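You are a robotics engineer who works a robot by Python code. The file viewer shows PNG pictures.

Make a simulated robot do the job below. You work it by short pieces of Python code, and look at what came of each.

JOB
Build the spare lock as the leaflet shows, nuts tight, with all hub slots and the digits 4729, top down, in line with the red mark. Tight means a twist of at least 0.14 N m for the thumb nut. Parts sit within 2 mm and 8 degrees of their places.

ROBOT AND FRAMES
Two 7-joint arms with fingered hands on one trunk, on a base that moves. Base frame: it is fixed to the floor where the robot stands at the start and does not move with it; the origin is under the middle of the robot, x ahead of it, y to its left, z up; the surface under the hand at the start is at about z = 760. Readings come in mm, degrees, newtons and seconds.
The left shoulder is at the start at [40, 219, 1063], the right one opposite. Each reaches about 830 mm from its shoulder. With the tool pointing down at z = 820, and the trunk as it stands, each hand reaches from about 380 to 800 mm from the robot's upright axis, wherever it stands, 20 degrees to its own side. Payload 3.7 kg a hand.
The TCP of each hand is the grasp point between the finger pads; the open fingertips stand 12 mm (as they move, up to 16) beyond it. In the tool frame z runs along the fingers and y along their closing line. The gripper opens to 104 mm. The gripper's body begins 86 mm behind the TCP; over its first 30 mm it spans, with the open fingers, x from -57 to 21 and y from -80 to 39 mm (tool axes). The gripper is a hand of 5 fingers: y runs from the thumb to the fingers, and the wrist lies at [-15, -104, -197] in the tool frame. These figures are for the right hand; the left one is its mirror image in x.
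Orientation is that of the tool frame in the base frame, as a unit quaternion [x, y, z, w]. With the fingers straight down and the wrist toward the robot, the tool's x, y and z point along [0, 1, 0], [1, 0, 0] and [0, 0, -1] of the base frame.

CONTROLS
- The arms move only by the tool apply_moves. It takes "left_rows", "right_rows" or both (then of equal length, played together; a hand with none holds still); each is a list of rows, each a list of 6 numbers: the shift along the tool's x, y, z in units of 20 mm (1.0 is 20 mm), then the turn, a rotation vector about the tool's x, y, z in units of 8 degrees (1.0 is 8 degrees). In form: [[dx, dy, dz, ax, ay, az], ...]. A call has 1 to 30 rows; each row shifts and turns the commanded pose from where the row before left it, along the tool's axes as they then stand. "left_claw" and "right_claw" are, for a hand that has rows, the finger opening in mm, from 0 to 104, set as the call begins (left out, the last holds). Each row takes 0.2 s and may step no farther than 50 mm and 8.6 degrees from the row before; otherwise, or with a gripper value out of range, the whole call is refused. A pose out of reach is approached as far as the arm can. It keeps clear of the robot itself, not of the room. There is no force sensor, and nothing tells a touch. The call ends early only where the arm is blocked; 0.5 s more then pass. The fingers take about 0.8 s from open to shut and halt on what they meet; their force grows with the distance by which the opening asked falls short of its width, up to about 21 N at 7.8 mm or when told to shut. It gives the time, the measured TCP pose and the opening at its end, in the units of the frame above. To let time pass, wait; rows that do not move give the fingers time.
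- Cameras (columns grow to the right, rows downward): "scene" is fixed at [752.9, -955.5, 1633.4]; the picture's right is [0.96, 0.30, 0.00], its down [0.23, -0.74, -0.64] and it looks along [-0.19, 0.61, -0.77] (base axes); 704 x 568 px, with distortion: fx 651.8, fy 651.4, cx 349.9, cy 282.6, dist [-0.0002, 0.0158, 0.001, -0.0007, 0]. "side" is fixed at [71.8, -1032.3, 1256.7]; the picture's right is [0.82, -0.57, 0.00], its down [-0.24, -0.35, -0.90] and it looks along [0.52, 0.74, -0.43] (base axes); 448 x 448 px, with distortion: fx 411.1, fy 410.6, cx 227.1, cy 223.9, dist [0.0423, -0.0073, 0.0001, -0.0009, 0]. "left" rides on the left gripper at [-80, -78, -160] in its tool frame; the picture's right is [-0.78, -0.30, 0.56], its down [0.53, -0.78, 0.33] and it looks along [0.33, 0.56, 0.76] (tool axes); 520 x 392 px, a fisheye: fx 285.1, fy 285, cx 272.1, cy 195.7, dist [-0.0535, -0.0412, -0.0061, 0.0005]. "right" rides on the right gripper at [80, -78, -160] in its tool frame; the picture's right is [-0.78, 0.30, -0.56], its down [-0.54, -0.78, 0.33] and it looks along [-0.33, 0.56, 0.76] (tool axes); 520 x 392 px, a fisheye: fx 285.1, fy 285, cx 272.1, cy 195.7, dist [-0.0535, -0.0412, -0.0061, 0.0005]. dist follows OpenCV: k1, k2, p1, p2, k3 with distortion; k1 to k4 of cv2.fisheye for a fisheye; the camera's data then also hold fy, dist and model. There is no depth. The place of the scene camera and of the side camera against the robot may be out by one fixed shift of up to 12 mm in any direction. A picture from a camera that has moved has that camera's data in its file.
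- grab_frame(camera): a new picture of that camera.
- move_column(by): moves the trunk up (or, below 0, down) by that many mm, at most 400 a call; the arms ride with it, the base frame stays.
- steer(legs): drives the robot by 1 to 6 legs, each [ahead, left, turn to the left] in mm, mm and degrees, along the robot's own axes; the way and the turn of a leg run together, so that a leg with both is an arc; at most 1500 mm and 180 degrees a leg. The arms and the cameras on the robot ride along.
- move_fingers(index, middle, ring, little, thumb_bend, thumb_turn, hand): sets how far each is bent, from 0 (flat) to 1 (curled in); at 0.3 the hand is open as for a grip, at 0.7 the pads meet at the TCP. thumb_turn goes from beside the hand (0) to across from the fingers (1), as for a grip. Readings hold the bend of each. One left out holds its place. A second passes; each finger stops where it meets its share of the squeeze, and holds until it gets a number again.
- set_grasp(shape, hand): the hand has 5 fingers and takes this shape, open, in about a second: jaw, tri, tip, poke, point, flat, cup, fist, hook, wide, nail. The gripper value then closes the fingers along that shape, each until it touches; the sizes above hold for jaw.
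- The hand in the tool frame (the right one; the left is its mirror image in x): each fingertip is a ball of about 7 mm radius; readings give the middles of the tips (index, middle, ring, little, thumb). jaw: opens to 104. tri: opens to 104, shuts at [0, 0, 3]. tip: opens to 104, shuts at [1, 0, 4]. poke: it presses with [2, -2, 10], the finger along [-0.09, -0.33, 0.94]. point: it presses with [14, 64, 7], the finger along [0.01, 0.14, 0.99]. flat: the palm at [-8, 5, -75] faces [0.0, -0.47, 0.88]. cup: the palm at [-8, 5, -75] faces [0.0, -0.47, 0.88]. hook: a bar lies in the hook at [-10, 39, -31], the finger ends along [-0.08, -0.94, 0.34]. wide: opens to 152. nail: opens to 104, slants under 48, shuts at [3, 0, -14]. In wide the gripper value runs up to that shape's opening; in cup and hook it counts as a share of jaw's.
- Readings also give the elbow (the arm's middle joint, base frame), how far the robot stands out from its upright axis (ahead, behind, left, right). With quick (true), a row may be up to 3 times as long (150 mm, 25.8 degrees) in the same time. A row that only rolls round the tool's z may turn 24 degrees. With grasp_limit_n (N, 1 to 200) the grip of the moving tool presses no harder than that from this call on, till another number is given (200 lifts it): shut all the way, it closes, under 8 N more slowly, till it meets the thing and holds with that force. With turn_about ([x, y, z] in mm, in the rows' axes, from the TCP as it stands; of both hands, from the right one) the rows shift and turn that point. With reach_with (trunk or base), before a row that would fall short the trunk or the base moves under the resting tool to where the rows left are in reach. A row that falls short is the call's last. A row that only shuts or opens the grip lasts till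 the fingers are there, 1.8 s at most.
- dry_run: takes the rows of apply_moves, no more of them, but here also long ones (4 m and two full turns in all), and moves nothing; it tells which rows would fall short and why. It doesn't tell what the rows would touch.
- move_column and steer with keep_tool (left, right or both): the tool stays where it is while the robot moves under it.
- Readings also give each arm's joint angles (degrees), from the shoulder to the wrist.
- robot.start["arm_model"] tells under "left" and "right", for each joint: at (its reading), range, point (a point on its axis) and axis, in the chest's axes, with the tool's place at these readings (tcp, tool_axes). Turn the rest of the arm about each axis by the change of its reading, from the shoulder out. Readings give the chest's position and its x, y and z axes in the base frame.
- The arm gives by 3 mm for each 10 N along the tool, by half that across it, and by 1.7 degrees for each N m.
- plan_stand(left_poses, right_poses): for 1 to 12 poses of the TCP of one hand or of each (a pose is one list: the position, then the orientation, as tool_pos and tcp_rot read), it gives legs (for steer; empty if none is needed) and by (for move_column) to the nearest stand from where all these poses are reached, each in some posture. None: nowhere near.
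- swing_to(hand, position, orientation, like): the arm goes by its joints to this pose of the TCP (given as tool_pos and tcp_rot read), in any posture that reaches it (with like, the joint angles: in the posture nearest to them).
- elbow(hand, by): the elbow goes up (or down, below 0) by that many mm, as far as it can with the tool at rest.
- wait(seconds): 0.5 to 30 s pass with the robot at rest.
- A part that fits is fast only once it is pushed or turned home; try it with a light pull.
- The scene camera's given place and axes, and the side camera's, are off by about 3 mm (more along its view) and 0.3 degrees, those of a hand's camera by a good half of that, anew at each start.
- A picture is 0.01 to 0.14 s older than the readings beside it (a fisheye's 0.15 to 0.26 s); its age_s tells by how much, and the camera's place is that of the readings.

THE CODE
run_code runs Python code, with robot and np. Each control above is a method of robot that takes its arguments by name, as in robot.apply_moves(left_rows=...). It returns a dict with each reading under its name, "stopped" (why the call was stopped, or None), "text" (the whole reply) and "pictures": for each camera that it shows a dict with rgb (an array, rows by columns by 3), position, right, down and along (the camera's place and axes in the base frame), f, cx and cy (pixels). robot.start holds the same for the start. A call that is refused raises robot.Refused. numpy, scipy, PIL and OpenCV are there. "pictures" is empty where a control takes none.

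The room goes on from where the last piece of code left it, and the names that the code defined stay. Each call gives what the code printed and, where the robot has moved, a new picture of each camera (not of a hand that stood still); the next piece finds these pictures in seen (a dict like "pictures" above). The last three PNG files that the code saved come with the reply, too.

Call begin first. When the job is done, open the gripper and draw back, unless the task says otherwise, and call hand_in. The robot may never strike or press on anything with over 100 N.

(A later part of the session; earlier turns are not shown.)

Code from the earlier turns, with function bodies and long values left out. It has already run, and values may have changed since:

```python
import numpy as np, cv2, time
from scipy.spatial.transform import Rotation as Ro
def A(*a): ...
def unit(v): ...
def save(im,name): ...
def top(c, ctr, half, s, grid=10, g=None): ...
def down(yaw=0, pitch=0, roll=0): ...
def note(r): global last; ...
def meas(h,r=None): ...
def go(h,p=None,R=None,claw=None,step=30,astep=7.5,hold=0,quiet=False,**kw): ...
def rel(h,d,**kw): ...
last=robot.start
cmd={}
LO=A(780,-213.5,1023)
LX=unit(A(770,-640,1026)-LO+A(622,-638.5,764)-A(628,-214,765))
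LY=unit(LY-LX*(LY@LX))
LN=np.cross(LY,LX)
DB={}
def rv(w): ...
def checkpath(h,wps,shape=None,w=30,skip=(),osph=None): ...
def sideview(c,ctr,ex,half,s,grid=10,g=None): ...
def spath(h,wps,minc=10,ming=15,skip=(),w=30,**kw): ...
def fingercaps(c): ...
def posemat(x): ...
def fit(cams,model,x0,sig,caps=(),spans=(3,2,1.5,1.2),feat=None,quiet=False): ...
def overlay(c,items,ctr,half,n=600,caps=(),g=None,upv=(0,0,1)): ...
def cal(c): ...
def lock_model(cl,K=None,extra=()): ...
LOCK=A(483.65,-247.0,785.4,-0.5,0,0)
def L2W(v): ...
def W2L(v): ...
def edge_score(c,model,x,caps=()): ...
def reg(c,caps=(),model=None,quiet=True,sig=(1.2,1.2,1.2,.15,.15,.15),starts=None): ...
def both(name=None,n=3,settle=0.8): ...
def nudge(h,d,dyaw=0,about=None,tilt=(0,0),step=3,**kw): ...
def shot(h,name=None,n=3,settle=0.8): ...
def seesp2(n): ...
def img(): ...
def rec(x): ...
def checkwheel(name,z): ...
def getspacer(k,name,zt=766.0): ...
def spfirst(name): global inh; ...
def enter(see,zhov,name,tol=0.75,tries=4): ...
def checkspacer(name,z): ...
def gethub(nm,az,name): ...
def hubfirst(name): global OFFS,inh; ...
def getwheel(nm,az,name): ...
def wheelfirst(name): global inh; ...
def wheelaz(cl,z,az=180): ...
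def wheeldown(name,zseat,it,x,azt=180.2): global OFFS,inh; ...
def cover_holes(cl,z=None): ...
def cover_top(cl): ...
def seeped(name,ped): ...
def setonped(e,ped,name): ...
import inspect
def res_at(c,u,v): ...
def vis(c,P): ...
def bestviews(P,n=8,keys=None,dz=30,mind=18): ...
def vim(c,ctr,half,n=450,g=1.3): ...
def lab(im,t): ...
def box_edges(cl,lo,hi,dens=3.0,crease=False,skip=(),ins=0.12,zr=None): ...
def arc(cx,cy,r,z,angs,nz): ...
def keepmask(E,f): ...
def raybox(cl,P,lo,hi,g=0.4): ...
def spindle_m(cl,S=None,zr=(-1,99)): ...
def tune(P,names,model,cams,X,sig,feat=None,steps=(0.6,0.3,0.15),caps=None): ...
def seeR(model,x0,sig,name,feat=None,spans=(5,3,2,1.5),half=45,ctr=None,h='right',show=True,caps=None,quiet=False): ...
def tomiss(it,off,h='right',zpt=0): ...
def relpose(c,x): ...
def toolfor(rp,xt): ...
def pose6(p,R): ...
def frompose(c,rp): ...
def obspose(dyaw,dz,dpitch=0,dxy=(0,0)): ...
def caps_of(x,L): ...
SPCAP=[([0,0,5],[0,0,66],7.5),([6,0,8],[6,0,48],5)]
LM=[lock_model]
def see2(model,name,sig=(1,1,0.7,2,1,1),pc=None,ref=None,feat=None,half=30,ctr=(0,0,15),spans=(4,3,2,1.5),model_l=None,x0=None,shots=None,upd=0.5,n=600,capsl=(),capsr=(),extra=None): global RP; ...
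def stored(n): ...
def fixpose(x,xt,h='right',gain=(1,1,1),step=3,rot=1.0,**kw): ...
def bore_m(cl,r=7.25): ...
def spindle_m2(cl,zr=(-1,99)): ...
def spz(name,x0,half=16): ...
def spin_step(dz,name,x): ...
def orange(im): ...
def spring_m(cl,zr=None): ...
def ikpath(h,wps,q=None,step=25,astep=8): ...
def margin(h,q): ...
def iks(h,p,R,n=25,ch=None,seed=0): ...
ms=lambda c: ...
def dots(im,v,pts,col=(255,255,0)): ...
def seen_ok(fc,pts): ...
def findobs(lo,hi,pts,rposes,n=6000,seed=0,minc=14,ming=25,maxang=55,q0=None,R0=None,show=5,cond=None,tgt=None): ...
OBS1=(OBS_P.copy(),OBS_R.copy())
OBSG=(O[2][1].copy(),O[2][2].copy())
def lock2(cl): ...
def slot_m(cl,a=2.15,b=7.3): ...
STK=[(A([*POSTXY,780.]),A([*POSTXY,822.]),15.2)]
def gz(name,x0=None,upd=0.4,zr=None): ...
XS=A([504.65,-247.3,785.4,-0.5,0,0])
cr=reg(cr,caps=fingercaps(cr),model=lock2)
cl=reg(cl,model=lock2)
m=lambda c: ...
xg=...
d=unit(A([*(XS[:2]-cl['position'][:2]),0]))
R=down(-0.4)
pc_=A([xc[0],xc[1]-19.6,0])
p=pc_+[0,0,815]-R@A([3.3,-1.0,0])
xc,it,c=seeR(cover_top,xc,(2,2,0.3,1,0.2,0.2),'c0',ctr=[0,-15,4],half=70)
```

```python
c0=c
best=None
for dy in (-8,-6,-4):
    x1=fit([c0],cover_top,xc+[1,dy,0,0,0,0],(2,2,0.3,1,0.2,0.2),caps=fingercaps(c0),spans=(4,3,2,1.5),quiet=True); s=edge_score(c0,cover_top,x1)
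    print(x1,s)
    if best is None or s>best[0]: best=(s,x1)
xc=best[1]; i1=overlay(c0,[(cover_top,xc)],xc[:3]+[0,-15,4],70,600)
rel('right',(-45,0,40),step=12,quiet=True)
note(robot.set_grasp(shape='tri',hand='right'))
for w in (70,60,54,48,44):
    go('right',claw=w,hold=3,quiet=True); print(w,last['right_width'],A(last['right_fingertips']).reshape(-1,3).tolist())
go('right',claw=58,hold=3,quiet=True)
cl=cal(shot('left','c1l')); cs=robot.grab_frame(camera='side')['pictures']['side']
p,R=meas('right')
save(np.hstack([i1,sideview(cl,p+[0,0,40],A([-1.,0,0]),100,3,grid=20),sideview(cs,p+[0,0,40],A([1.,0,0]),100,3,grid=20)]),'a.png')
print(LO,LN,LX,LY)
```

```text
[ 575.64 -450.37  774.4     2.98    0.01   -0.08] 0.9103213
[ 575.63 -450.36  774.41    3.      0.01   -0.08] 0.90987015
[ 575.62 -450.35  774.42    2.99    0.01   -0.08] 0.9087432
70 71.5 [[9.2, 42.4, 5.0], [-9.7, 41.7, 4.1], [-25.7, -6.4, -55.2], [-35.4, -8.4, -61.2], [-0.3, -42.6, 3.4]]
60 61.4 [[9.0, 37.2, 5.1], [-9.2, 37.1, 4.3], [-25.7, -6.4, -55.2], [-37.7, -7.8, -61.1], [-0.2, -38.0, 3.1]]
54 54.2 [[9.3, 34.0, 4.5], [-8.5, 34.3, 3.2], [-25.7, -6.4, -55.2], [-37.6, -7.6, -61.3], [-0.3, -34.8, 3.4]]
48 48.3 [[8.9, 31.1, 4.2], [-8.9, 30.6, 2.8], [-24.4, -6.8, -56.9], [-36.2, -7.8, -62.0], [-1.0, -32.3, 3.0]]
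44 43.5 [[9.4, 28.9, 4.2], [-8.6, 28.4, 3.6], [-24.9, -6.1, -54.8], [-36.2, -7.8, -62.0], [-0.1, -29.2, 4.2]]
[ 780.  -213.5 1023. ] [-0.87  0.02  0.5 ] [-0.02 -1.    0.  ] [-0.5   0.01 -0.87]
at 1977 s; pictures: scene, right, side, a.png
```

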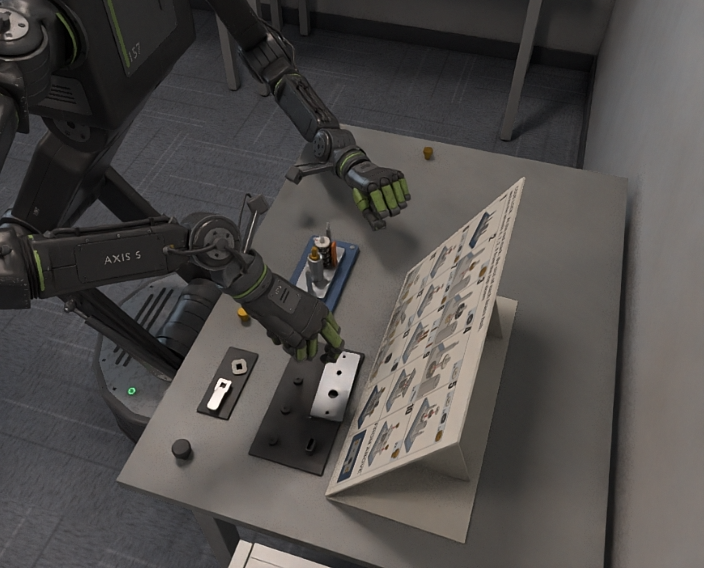

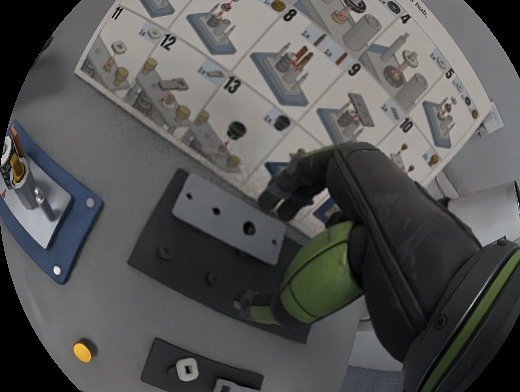

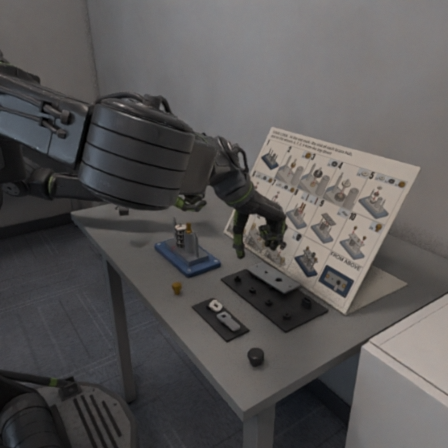

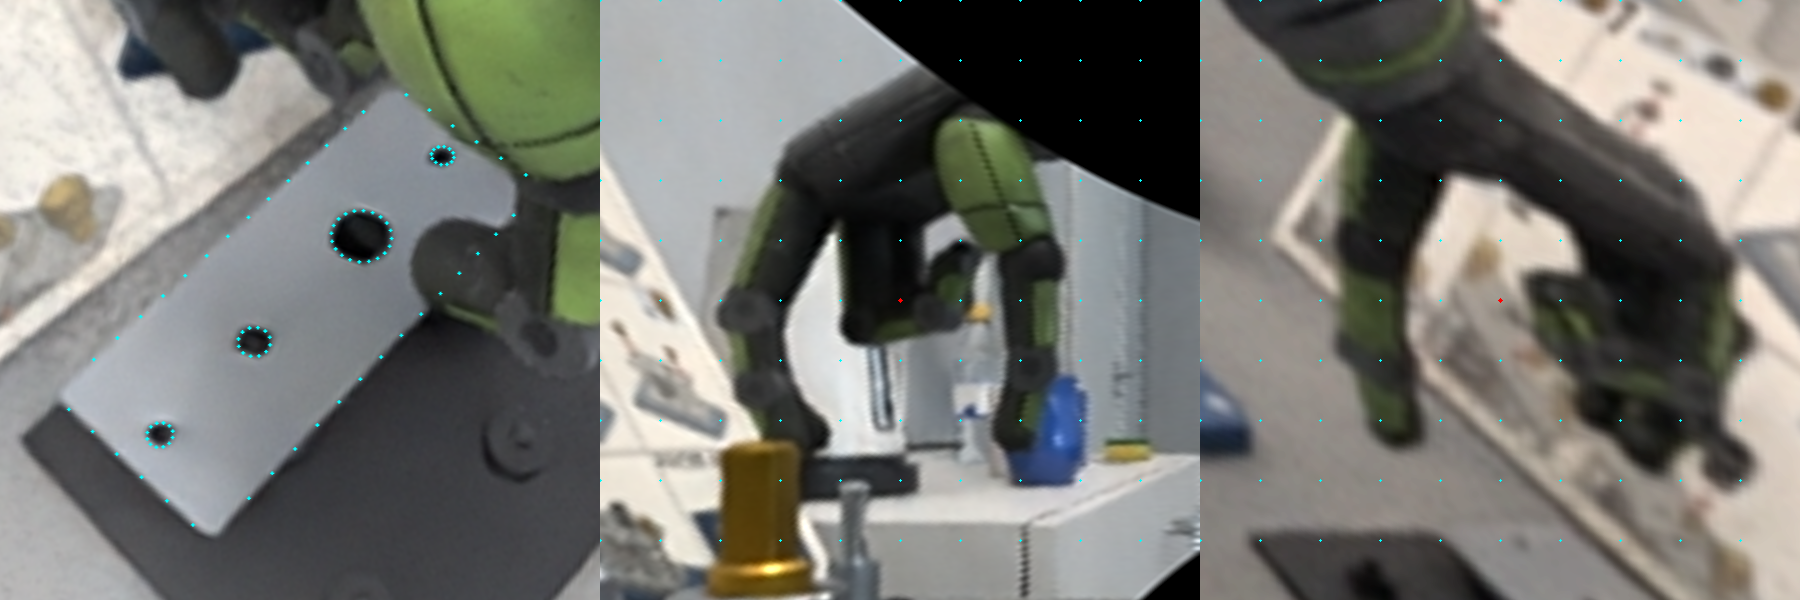

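```python
def tricaps(c):
    p,R=c['tool'];t=c['tips'];out=[]
    th=t[4]; out+= [(p+R@th,p+R@(th+[0,-5,-25]),8.5),(p+R@(th+[0,-5,-25]),p+R@A([0,th[1]-6,-58]),11),(p+R@A([0,th[1]-6,-58]),p+R@A([5,-32,-95]),19)]
    for f in t[:2]:
        out+=[(p+R@f,p+R@(f+[0,11,-17]),8),(p+R@(f+[0,11,-17]),p+R@(f+[0,17,-40]),9)]
    return out
_fingercaps=fingercaps
def fingercaps(c):
    return tricaps(c) if c.get('shape')=='tri' else _fingercaps(c)
CVT=A([22,0,5.7])
R=down(3.0); p=A([xc[0],xc[1],774.4])-R@CVT
go('right',A([p[0]-8,p[1],825]),R,step=12,quiet=True); go('right',A([p[0]+1,p[1],800]),R,step=6,quiet=True)
xc,it,c=seeR(cover_top,xc,(3,3,2,1,0.2,0.2),'c2',ctr=[0,-15,4],half=70,spans=(6,4,3,2,1.5))
```

```text
fit [ 576.76 -449.21  773.71    2.95    0.06   -0.1 ] sd [0.19 0.12 0.43 0.17 0.19 0.2 ] res 0.47 n [67]
  in tool [23.    1.52 29.66] [ 0.04 -0.59  0.07] meas [ 576.8 -472.9  803.5] w 57.3
at 1981 s; pictures: scene, right, side, a.png
```

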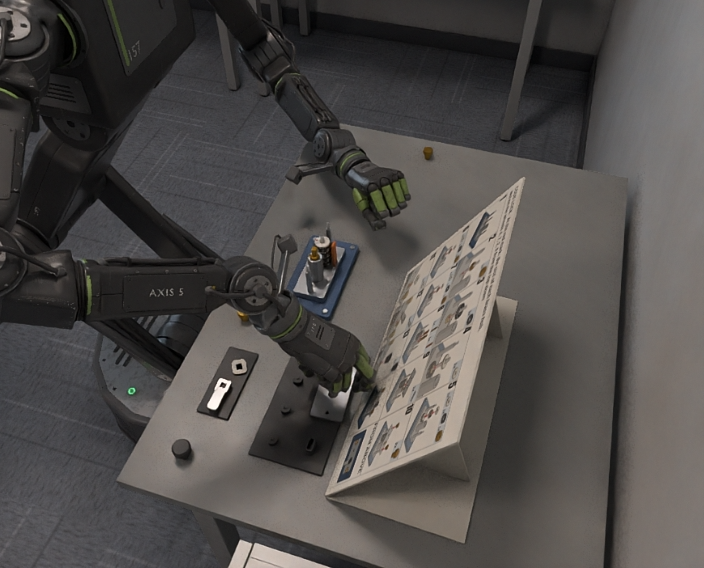

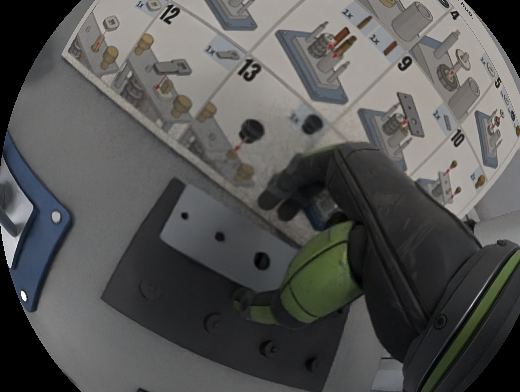

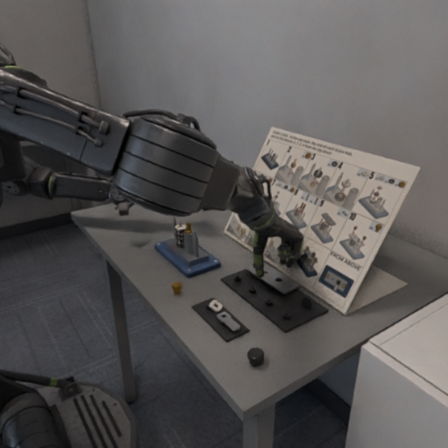

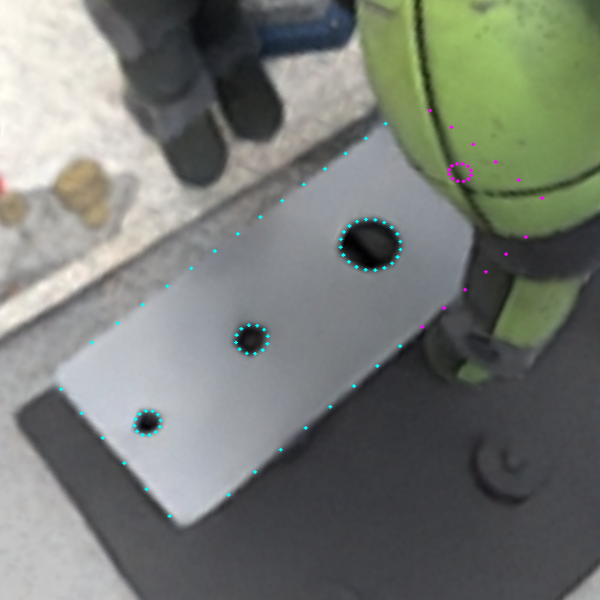

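```python
def servo(c,x,rp,dz=0,h='right',step=4,rot=1.0,**kw):
    pd,Rd=toolfor(rp,x); pm,Rm=c['tool']; p,R=cmd[h]
    D=rv(rot*np.degrees(Ro.from_matrix(Rd@Rm.T).as_rotvec()))
    go(h,p+(pd-pm)+[0,0,dz],D@R,step=step,astep=2,quiet=True,**kw)
RCV=(CVT,down(0).T@np.eye(3))
i0=top(c,A([600,-460,763]),60,5,grid=10)
servo(c,xc,RCV,dz=10)
xc,it,c=seeR(cover_top,xc,(2,2,2,1,0.2,0.2),'c3',ctr=[0,-15,4],half=70)
save(np.hstack([i0,img()]),'a.png')
```

```text
fit [ 577.26 -449.62  772.97    3.02    0.07   -0.14] sd [0.19 0.13 0.4  0.17 0.19 0.2 ] res 0.59 n [68]
  in tool [22.55  0.37 15.59] [ 0.1  -0.13 -0.09] meas [ 578.5 -471.6  788.3] w 57.3
at 1982 s; pictures: scene, right, side, a.png
```

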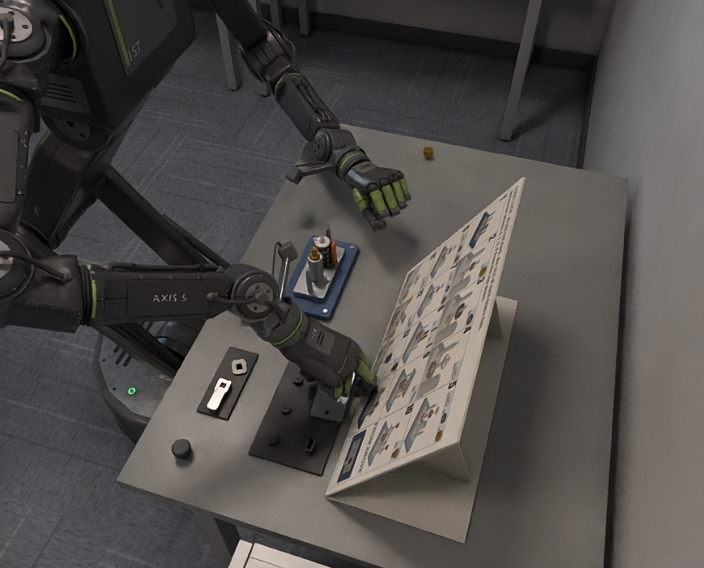

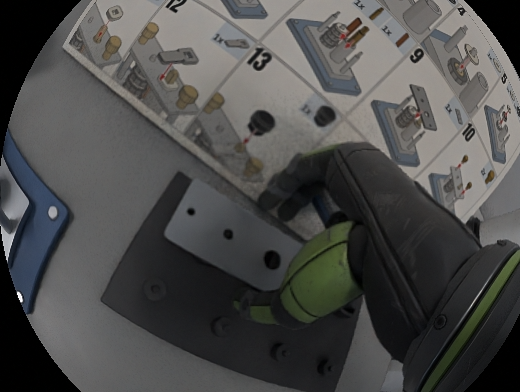

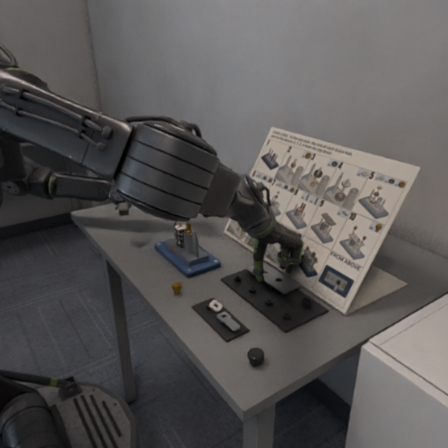

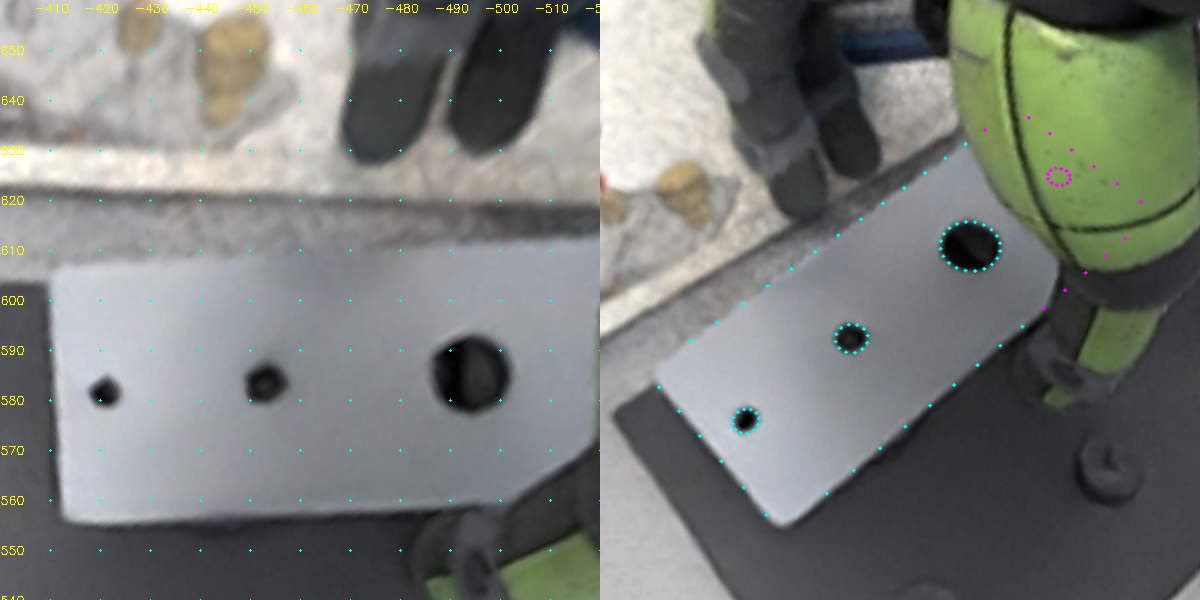

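```python
go('right',claw=53.5,hold=2,quiet=True)
servo(c,xc,RCV,dz=0.4,step=2.5,rot=0.5)
xc,it,c=seeR(cover_top,xc,(2,2,2,1,0.2,0.2),'c4',ctr=[0,-15,4],half=70); print(c['tips'][[0,1,4]])
```

```text
fit [ 576.41 -450.25  773.86    2.78    0.12   -0.16] sd [0.21 0.12 0.41 0.18 0.19 0.19] res 0.51 n [62]
  in tool [21.71 -0.91  6.47] [-0.12  0.46  0.15] meas [ 578.5 -472.1  780.3] w 53.4
[[  9.   33.6   3.7]
 [ -9.4  33.8   3.6]
 [  0.1 -33.9   2.6]]
at 1985 s; pictures: scene, right, side, a.png
```

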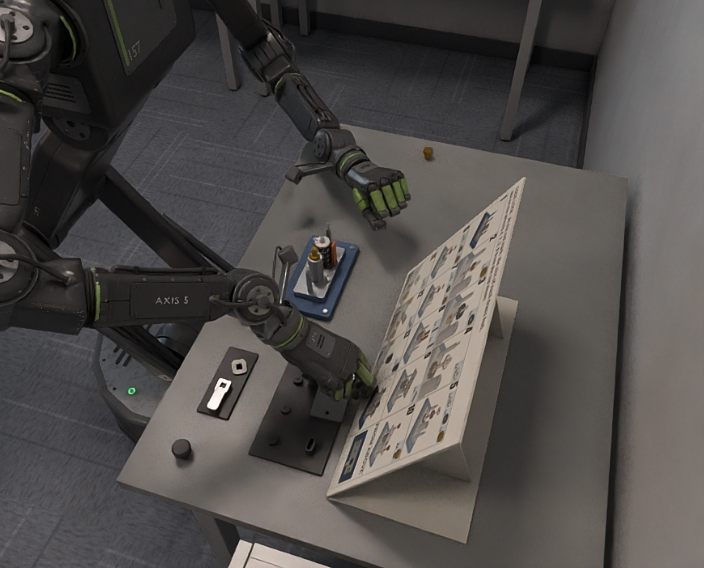

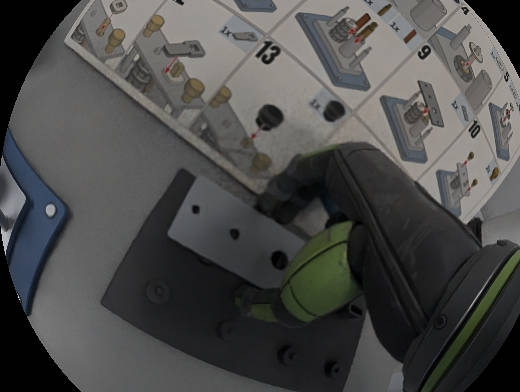

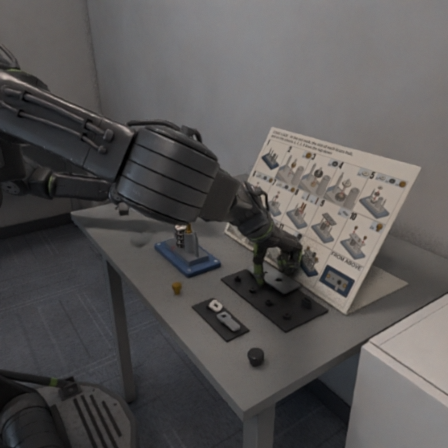

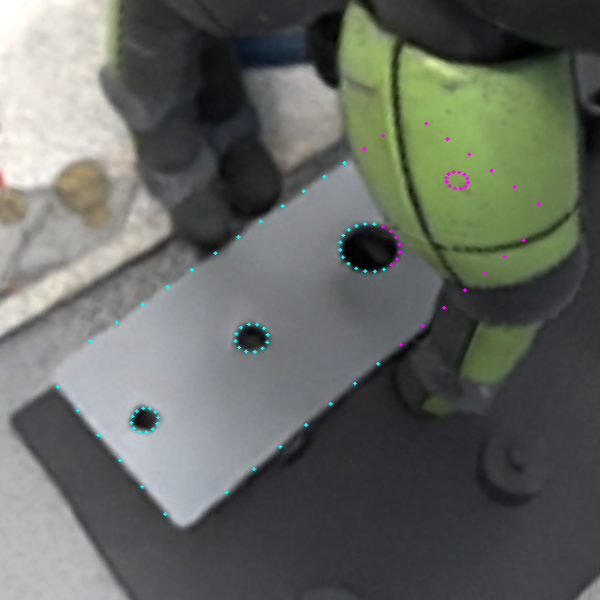

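```python
nudge('right',[-0.6,0,-1.3],step=1.5)
xc,it,c=seeR(cover_top,xc,(2,2,2,1,0.2,0.2),'c5',ctr=[0,-15,4],half=70)
go('right',claw=0,hold=4,quiet=True,grasp_limit_n=10)
xc,it,c=seeR(cover_top,xc,(2,2,2,1.5,2,2),'c6',ctr=[0,-15,4],half=70); print(c['tips'][[0,1,4]])
```

```text
fit [ 577.03 -449.64  774.07    2.97    0.13   -0.2 ] sd [0.22 0.12 0.42 0.18 0.19 0.19] res 0.50 n [61]
  in tool [22.01 -0.3   4.65] [0.13 0.43 0.25] meas [ 578.3 -471.9  778.2] w 53.2
fit [ 576.37 -449.02  774.8     3.01    0.37   -0.54] sd [0.34 0.18 0.64 0.3  0.65 0.81] res 0.44 n [55]
  in tool [21.89 -1.38  3.99] [0.14 0.05 0.45] meas [ 579.  -470.7  778.6] w 43.4
[[  9.6  29.2   4.2]
 [ -9.1  29.    3.8]
 [  0.5 -29.2   3.3]]
at 1989 s; pictures: scene, right, side, a.png
```

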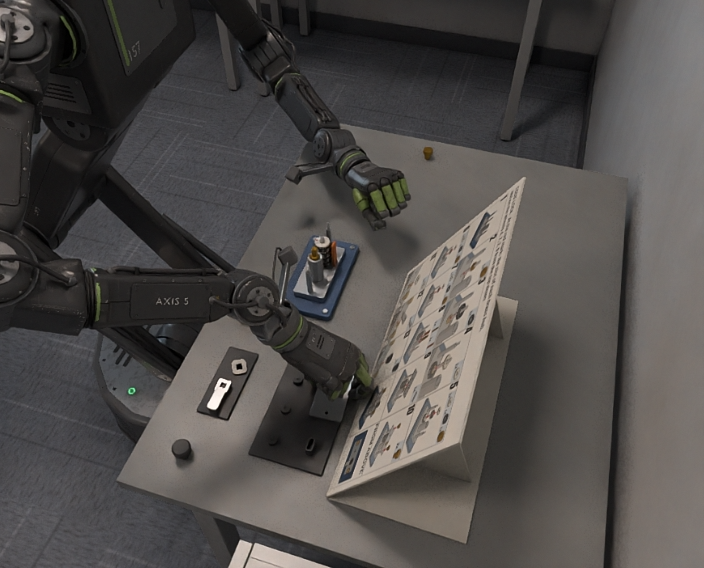

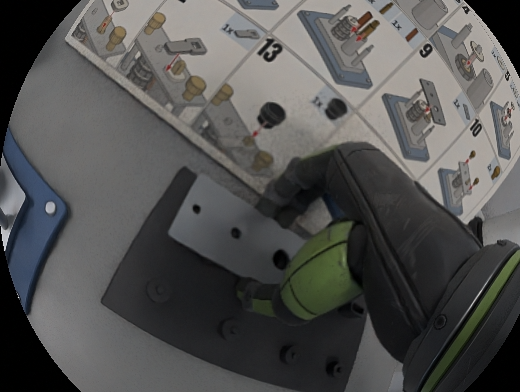

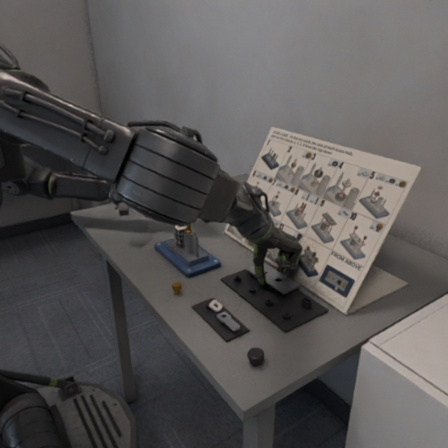

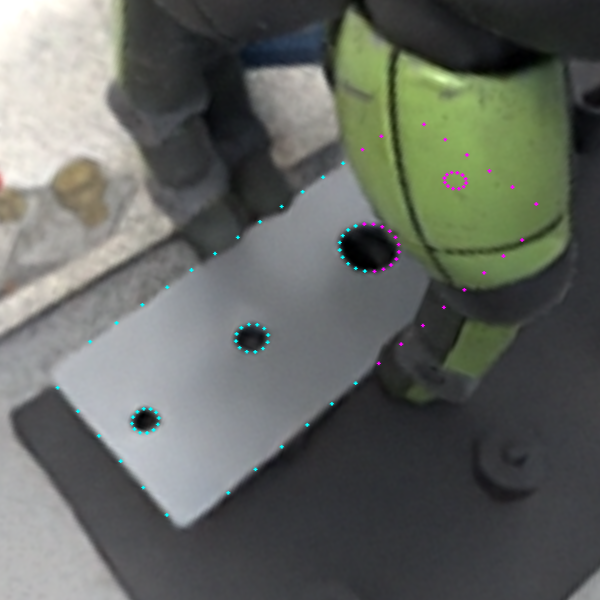

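```python
RP=relpose(c,xc)
rel('right',(0,0,8),step=2,quiet=True)
c=cal(shot('right','c7')); x,it,c=seeR(cover_top,frompose(c,RP),(1.5,1.5,1.5,1.5,2,2),'c7',ctr=[0,-15,4],half=70); print(c['tips'][[0,1,4]])
note(robot.wait(seconds=3))
x,it,c=seeR(cover_top,x,(1.5,1.5,1.5,1.5,2,2),'c8',ctr=[0,-15,4],half=70); print(c['tips'][[0,1,4]])
```

```text
fit [ 575.24 -448.89  782.97    3.27   -0.16   -0.4 ] sd [0.35 0.19 0.66 0.33 0.67 0.81] res 0.44 n [56]
  in tool [21.9  -1.36  4.38] [ 0.24  0.18 -0.11] meas [ 578.1 -471.1  787. ] w 43.4
[[  9.6  29.2   4.2]
 [ -9.1  29.    3.8]
 [  0.5 -29.2   3.3]]
fit [ 575.24 -449.01  783.      3.19   -0.25   -0.49] sd [0.35 0.19 0.67 0.34 0.68 0.81] res 0.44 n [56]
  in tool [21.88 -1.35  4.35] [ 0.17  0.09 -0.21] meas [ 578.1 -471.2  787. ] w 43.4
[[  9.6  29.2   4.2]
 [ -9.1  29.    3.8]
 [  0.5 -29.2   3.3]]
at 1996 s; pictures: scene, right, side, a.png
```

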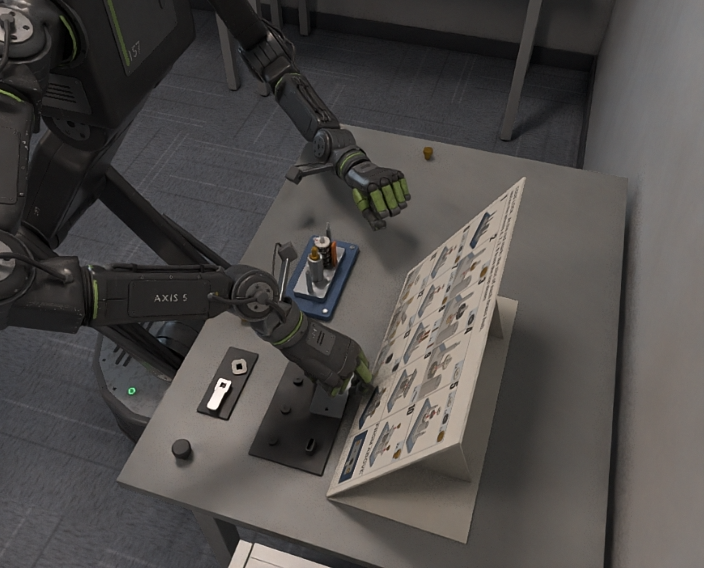

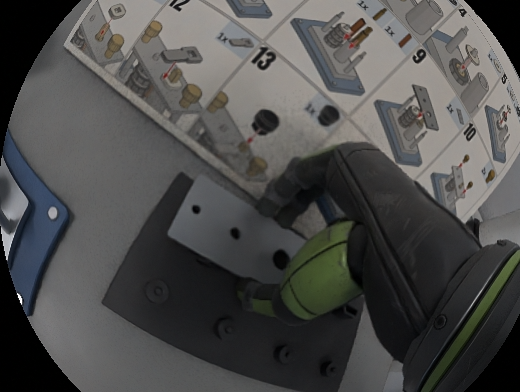

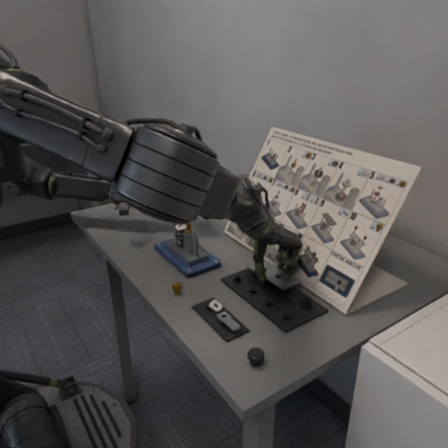

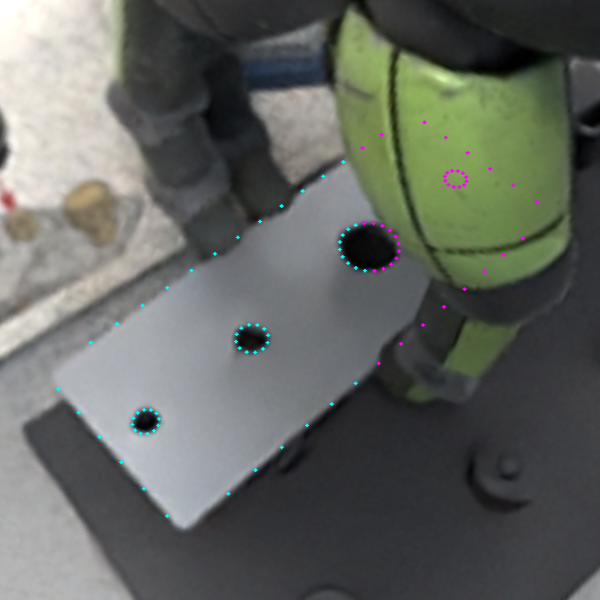

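```python
RP=relpose(c,x)
XCV=A([LOCK[0],LOCK[1],835.4,-0.5,0,0])
pt,Rt=toolfor(RP,[LOCK[0],LOCK[1],866,-0.5,0,0])
p0,R0=cmd['right']
rel('right',(-10,0,30),step=6,quiet=True)
ok=spath('right',[(A([p0[0]-25,p0[1],890]),R0),(A([pt[0],pt[1]-40,890]),Rt),(A([pt[0],pt[1],890]),Rt)],w=45,step=12)
go('right',pt,Rt,step=5,quiet=True)
def cover_side(cl):
    E=box_edges(cl,[-24,-79.2,0],[24,39.2,4],dens=5,crease=True,ins=0.08)
    return [e for e in E if abs(e[1][0][2])<0.5]
def cover_r(cl):
    return cover_top(cl)
def cvcaps(x):
    return caps_of(x,[([dx,-76,2],[dx,36,2],3.2) for dx in np.arange(-21,22,4.2)])
CVCAP=[([dx,-76,2],[dx,36,2],3.2) for dx in np.arange(-21,22,4.2)]
x=see2(cover_r,'c9',pc=CVCAP,ref=LOCK[:2],model_l=cover_side,half=62,ctr=(0,-12,-8),sig=(1,1,1,1,1,1),spans=(5,3,2,1.5),upd=0,n=650)
```

```text
clear 20 lock, gap 65; every row is in reach
right at [ 487.1 -267.   893.4] err [2.36 1.91 3.4 ] [-0.37  0.1  -0.14] w 42.2 t 2003.1
regR [-0.18  0.56  0.38] regL [-1.24  0.5  -1.71] meas [ 485.8 -268.7  874. ] cmd [ 484.74 -268.91  870.28] w 42.2
  part [  2.08  -0.5  868.5 ] az 359.3 tilt [-0.17  0.55] res 0.41 | tool [21.57 -0.81  5.84] [ 0.13  0.52 -0.08]
at 2006 s; pictures: scene, right, side, a.png
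```

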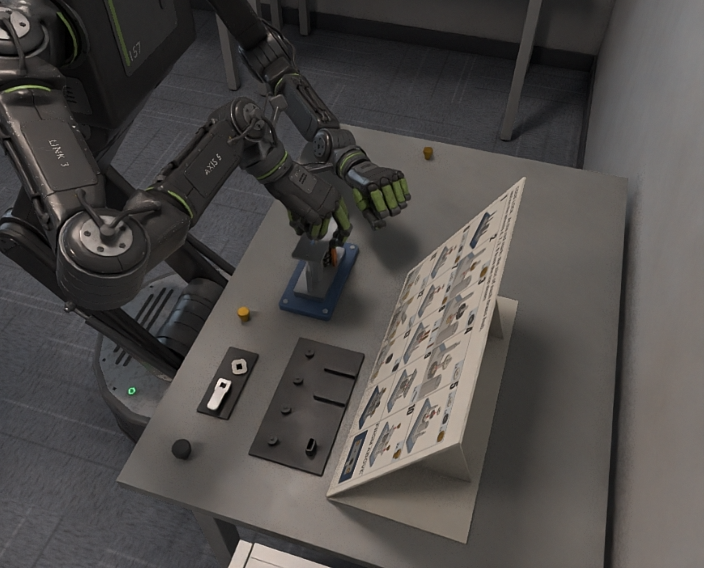

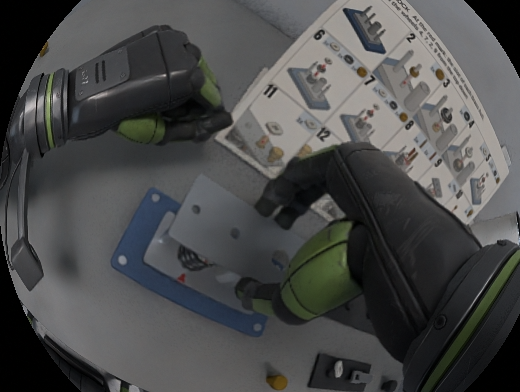

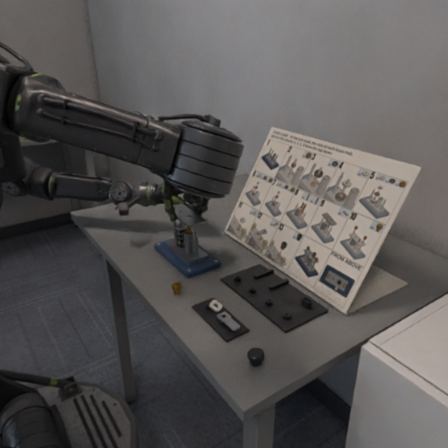

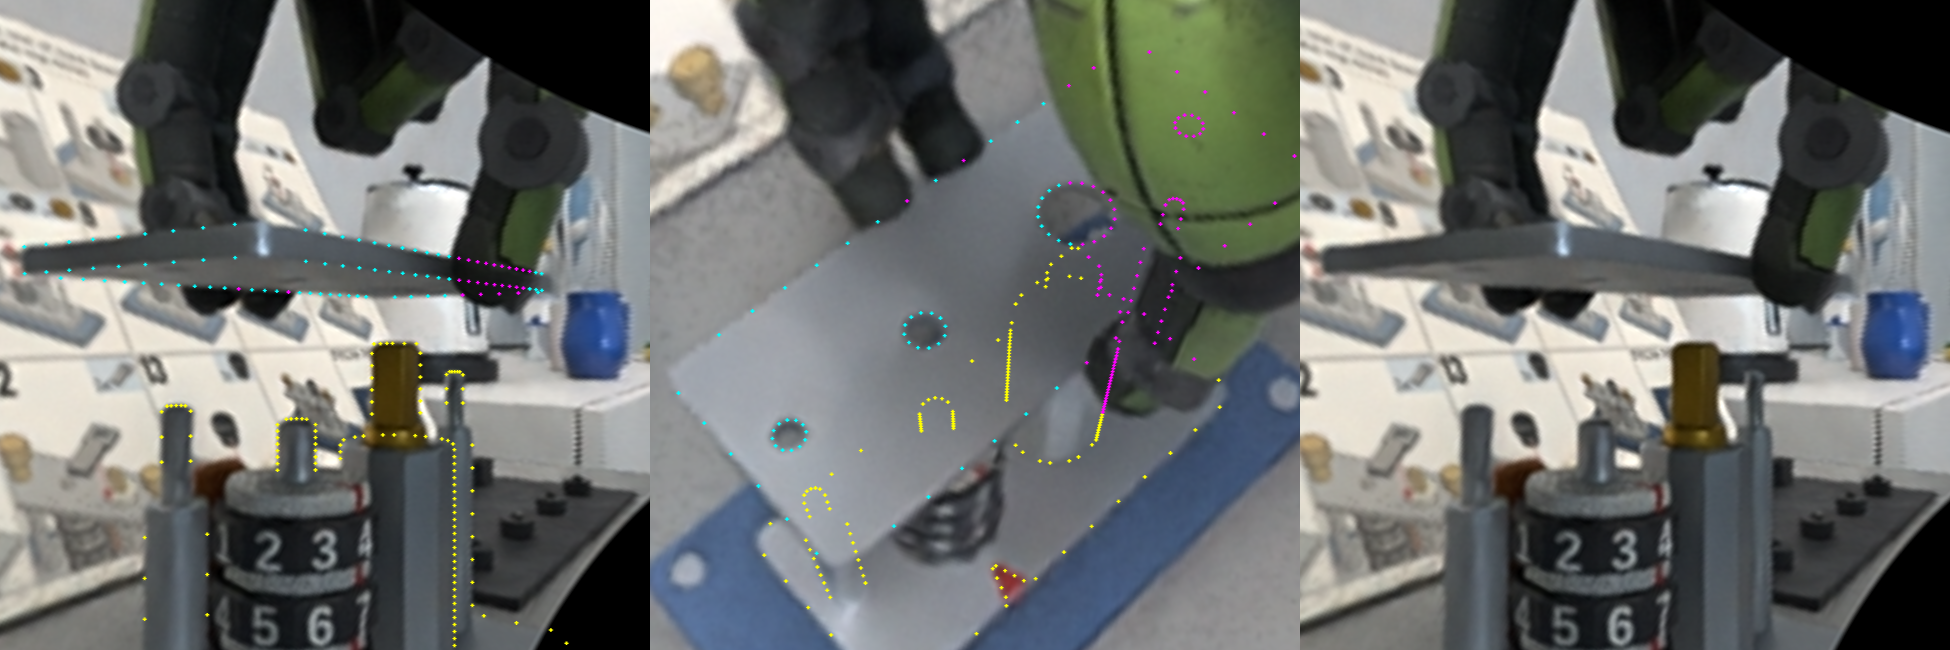

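```python
def circ_m(r): 
    return lambda cl:[arc(0,0,r,0,np.arange(0,360,30),0.3)]
refs=[]
for k,cp in (('sp18r',None),('g15r',None),('v5r',None),('sp9r',SPCAP)):
    c=cal(DB[k]); c=reg(c,caps=fingercaps(c),model=lock2 if k in('sp18r','g15r') else lock_model); refs.append(c)
save(np.hstack([top(refs[0],A([483,-265,776]),100,4,grid=10),top(refs[1],A([483,-265,776]),100,4,grid=10)]),'a.png')
```

```text
at 2006 s; pictures: a.png
```

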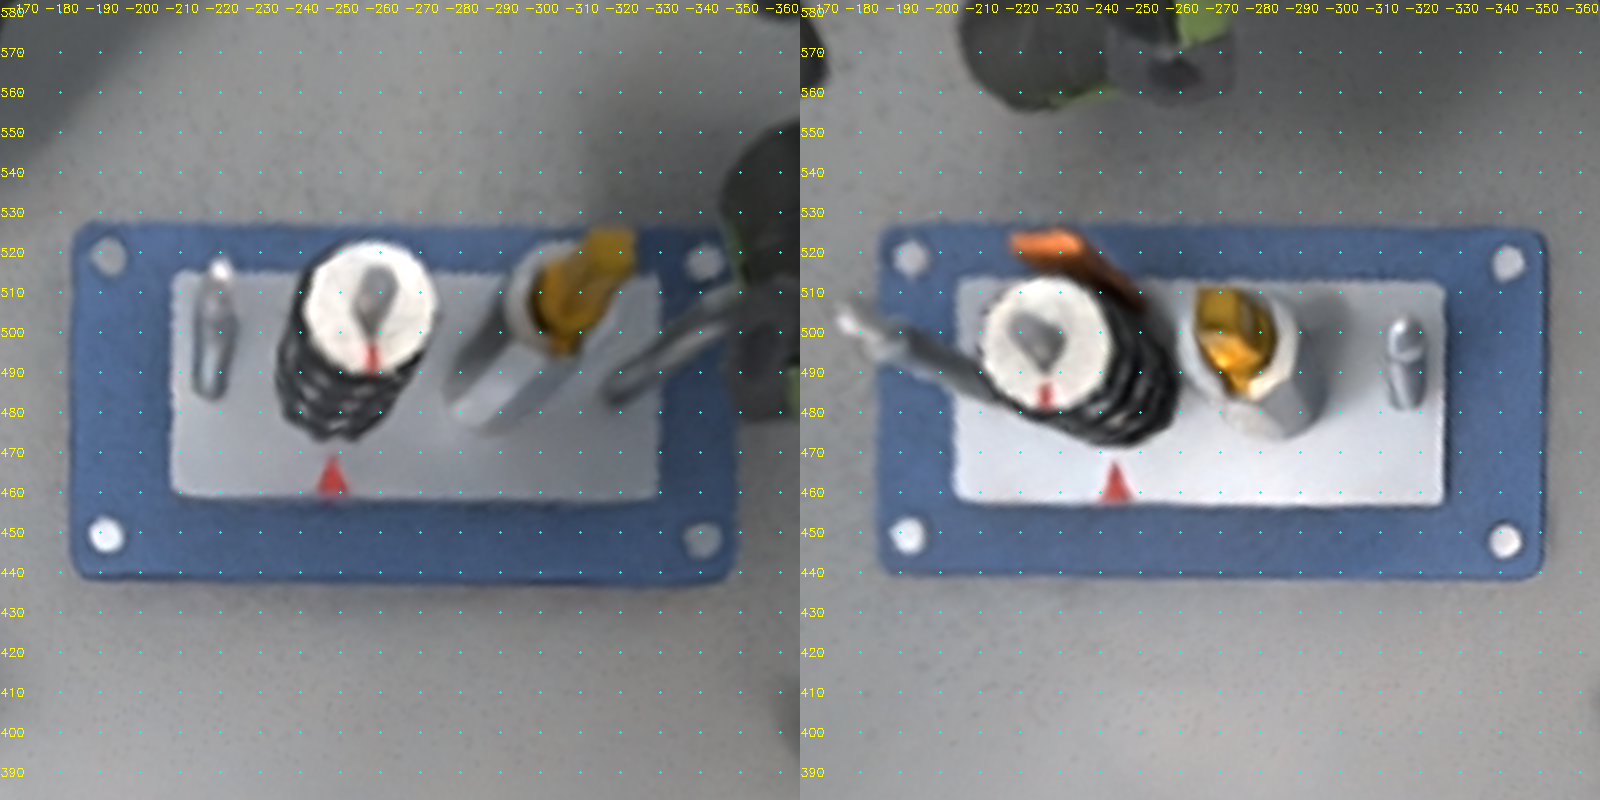

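```python
RIV=[]
for q in ([449.3,-191.7],[518.8,-192.2],[447.9,-340.8],[517.4,-341.4]):
    xr=fit(refs,circ_m(4.2),A([*q,775.5,0,0,0]),(1,1,1.5,0.01,0.01,0.01),spans=(3,2,1.5),caps=fingercaps(refs[2]))
    RIV.append(W2L(xr[:3]))
print(RIV)
def rivets(cl):
    out=[]
    for q in RIV:
        P,T,N=arc(q[0],q[1],4.2,q[2],np.arange(0,360,30),0.3)
        hid=raybox(cl,P,[-27.1,-78.8,-10],[27.1,39.1,0],g=1)|raybox(cl,P,[-16,-74,0],[24,34,55],g=1)
        if cl[2]>100 and (~hid).sum()>8: out.append((P[~hid],T[~hid],N[~hid]))
    return out
def lock3(cl): return lock2(cl)+rivets(cl)
LM[0]=lock3
x=see2(cover_r,'c9',pc=CVCAP,ref=LOCK[:2],model_l=cover_side,half=62,ctr=(0,-12,-8),sig=(1,1,1,1,1,1),spans=(3,2,1.5),upd=1,n=650,shots=stored('c9'),x0=x)
fixpose(x,[LOCK[0],LOCK[1],859.5,-0.5,0,0],step=3,rot=0.8)
x=see2(cover_r,'c10',pc=CVCAP,ref=LOCK[:2],model_l=cover_side,half=62,ctr=(0,-12,-8),sig=(1,1,1,1,1,1),n=650)
```

```text
fit [ 449.53 -191.68  774.8    -0.     -0.      0.  ] sd [0.27 0.17 1.11 0.01 0.01 0.01] res 0.46 n [12, 0, 12, 12]
fit [ 519.04 -192.26  775.58    0.     -0.      0.  ] sd [0.29 0.16 0.6  0.01 0.01 0.01] res 0.62 n [12, 12, 12, 12]
fit [ 448.06 -341.02  775.43   -0.     -0.     -0.  ] sd [0.17 0.29 0.65 0.01 0.01 0.01] res 0.56 n [12, 12, 12, 12]
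fit [ 517.7  -341.73  775.08    0.      0.      0.  ] sd [0.37 0.27 1.1  0.01 0.01 0.01] res 0.63 n [3, 12, 0, 0]
[array([-34.61,  55.02, -10.6 ]), array([34.92, 55.04, -9.82]), array([-34.77, -94.32,  -9.97]), array([ 34.88, -94.43, -10.32])]
regR [-0.03  0.39  0.12] regL [-1.24  0.5  -1.71] meas [ 485.8 -268.7  874. ] cmd [ 484.74 -268.91  870.28] w 42.2
  part [  2.08  -0.41 868.5 ] az 359.4 tilt [-0.18  0.56] res 0.41 | tool [21.53 -0.68  6.09] [ 0.14  0.5  -0.11]
regR [-0.06  0.52  0.32] regL [-1.19  0.46 -1.7 ] meas [ 483.9 -267.7  865.3] cmd [ 482.68 -268.5   861.21] w 41.8
  part [ -0.18   0.81 858.92] az 359.3 tilt [-0.76  0.68] res 0.43 | tool [21.58 -0.75  5.83] [ 0.02  0.7  -0.64]
at 2008 s; pictures: scene, right, side, a.png
```

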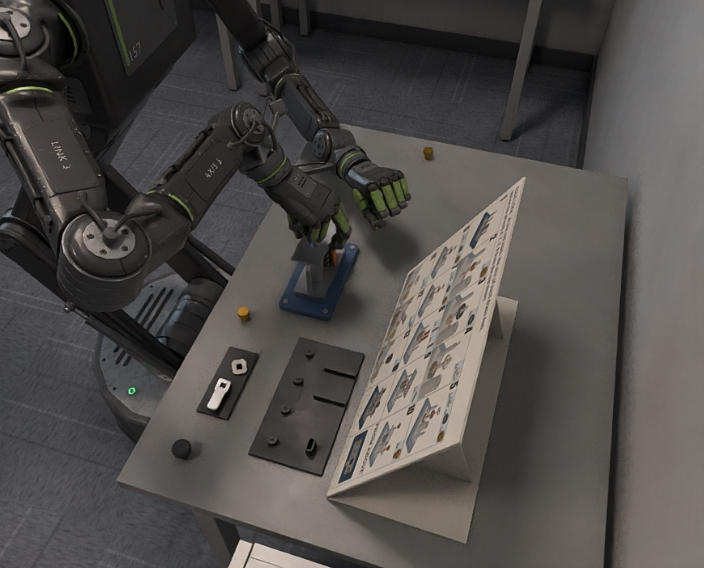

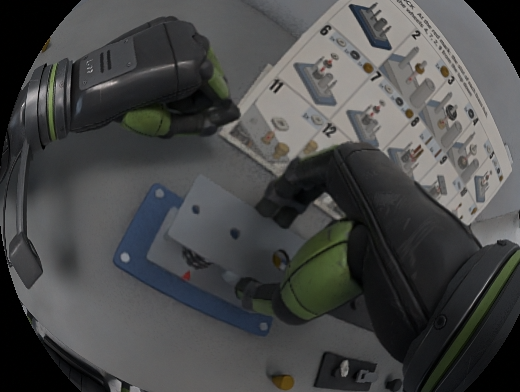

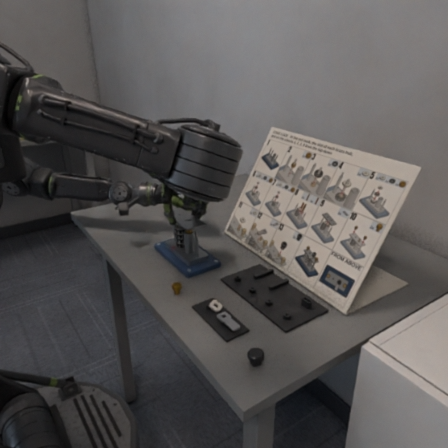

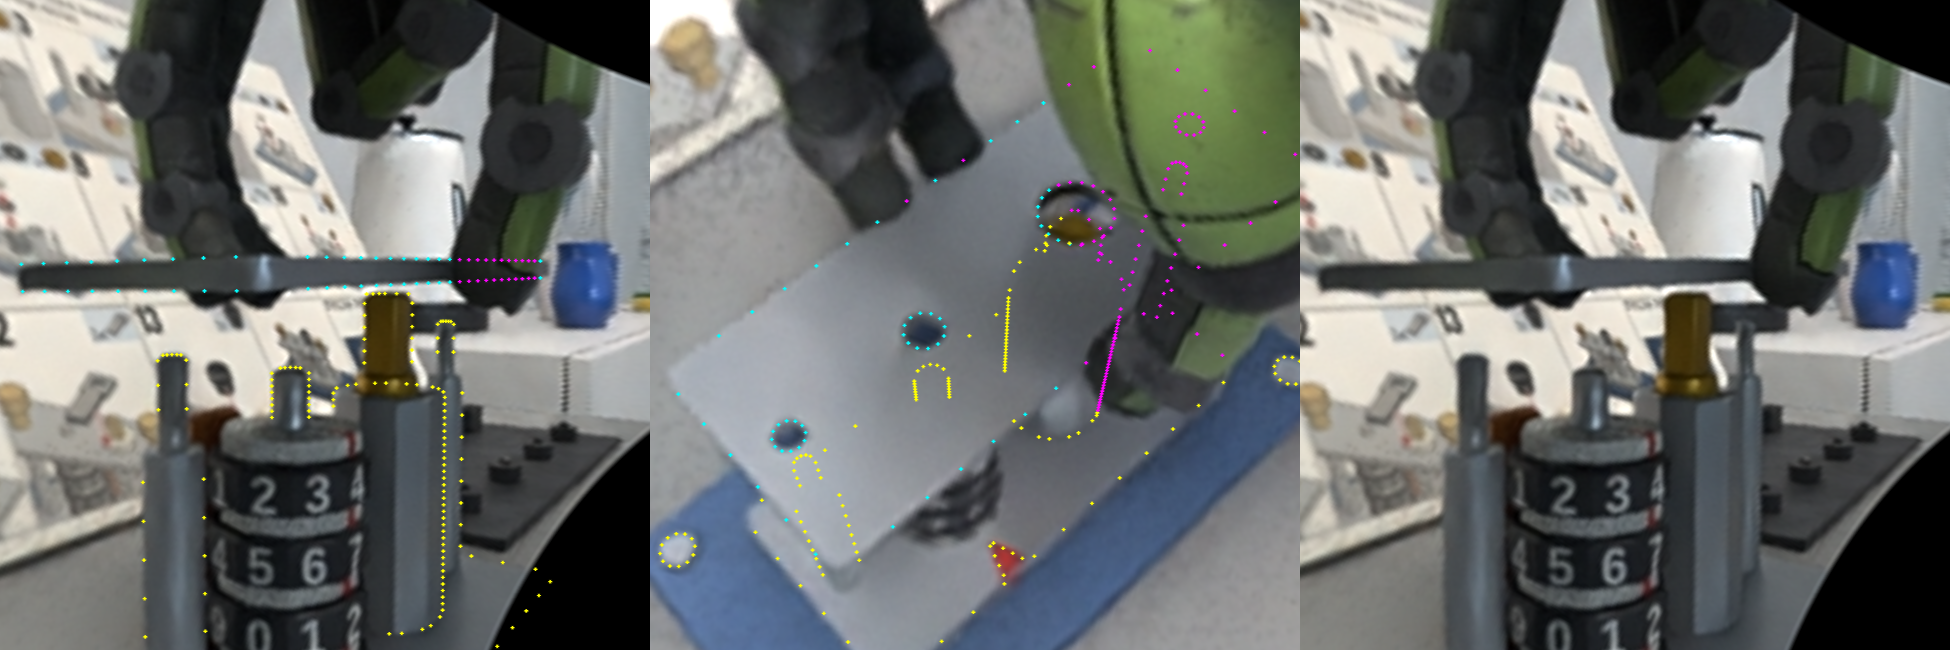

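```python
print(see2.c[0]['tips'][[0,1,4]])
OFFS2=[]
def rec2(x): OFFS2.append(x[:3]-cmd['right'][0])
rec2(x)
fixpose(x,[LOCK[0],LOCK[1]+0.2,851.5,-0.5,0,0],step=2,rot=0.8)
def cz(name,upd=0.4):
    x=see2(cover_r,name,pc=CVCAP,ref=LOCK[:2],model_l=cover_side,half=62,ctr=(0,-12,-3),sig=(0.8,0.8,0.8,0.7,0.7,0.7),n=650,upd=upd,spans=(3,2,1.5))
    p,Rm=posemat(x)
    print('   holes L',(p+Rm@A([0,30,0])-L2W([0,30,0]))+[0,0,785.4],'R',(p+Rm@A([0,-70,0])-L2W([0,-70,0]))+[0,0,785.4],see2.c[0]['tips'][[0,1,4]].ravel())
    rec2(x); return x
x=cz('c11')
```

```text
[[  9.6  29.2   4.2]
 [ -9.1  29.    3.8]
 [ -0.1 -28.9   2.8]]
regR [-0.43 -0.39  0.79] regL [-1.12  0.45 -1.74] meas [ 483.4 -269.1  858.8] cmd [ 482.92 -269.14  853.55] w 41.8
  part [  0.1   -0.35 851.82] az 359.3 tilt [-0.29 -0.07] res 0.44 | tool [21.63 -0.92  6.1 ] [-0.    0.61 -0.97]
   holes L [  0.21  -0.35 851.67] R [ -0.14  -0.35 852.17] [  7.8  28.7   3.7  -7.1  28.9   3.4   0.1 -30.2   2.7]
at 2010 s; pictures: scene, right, side, a.png
```

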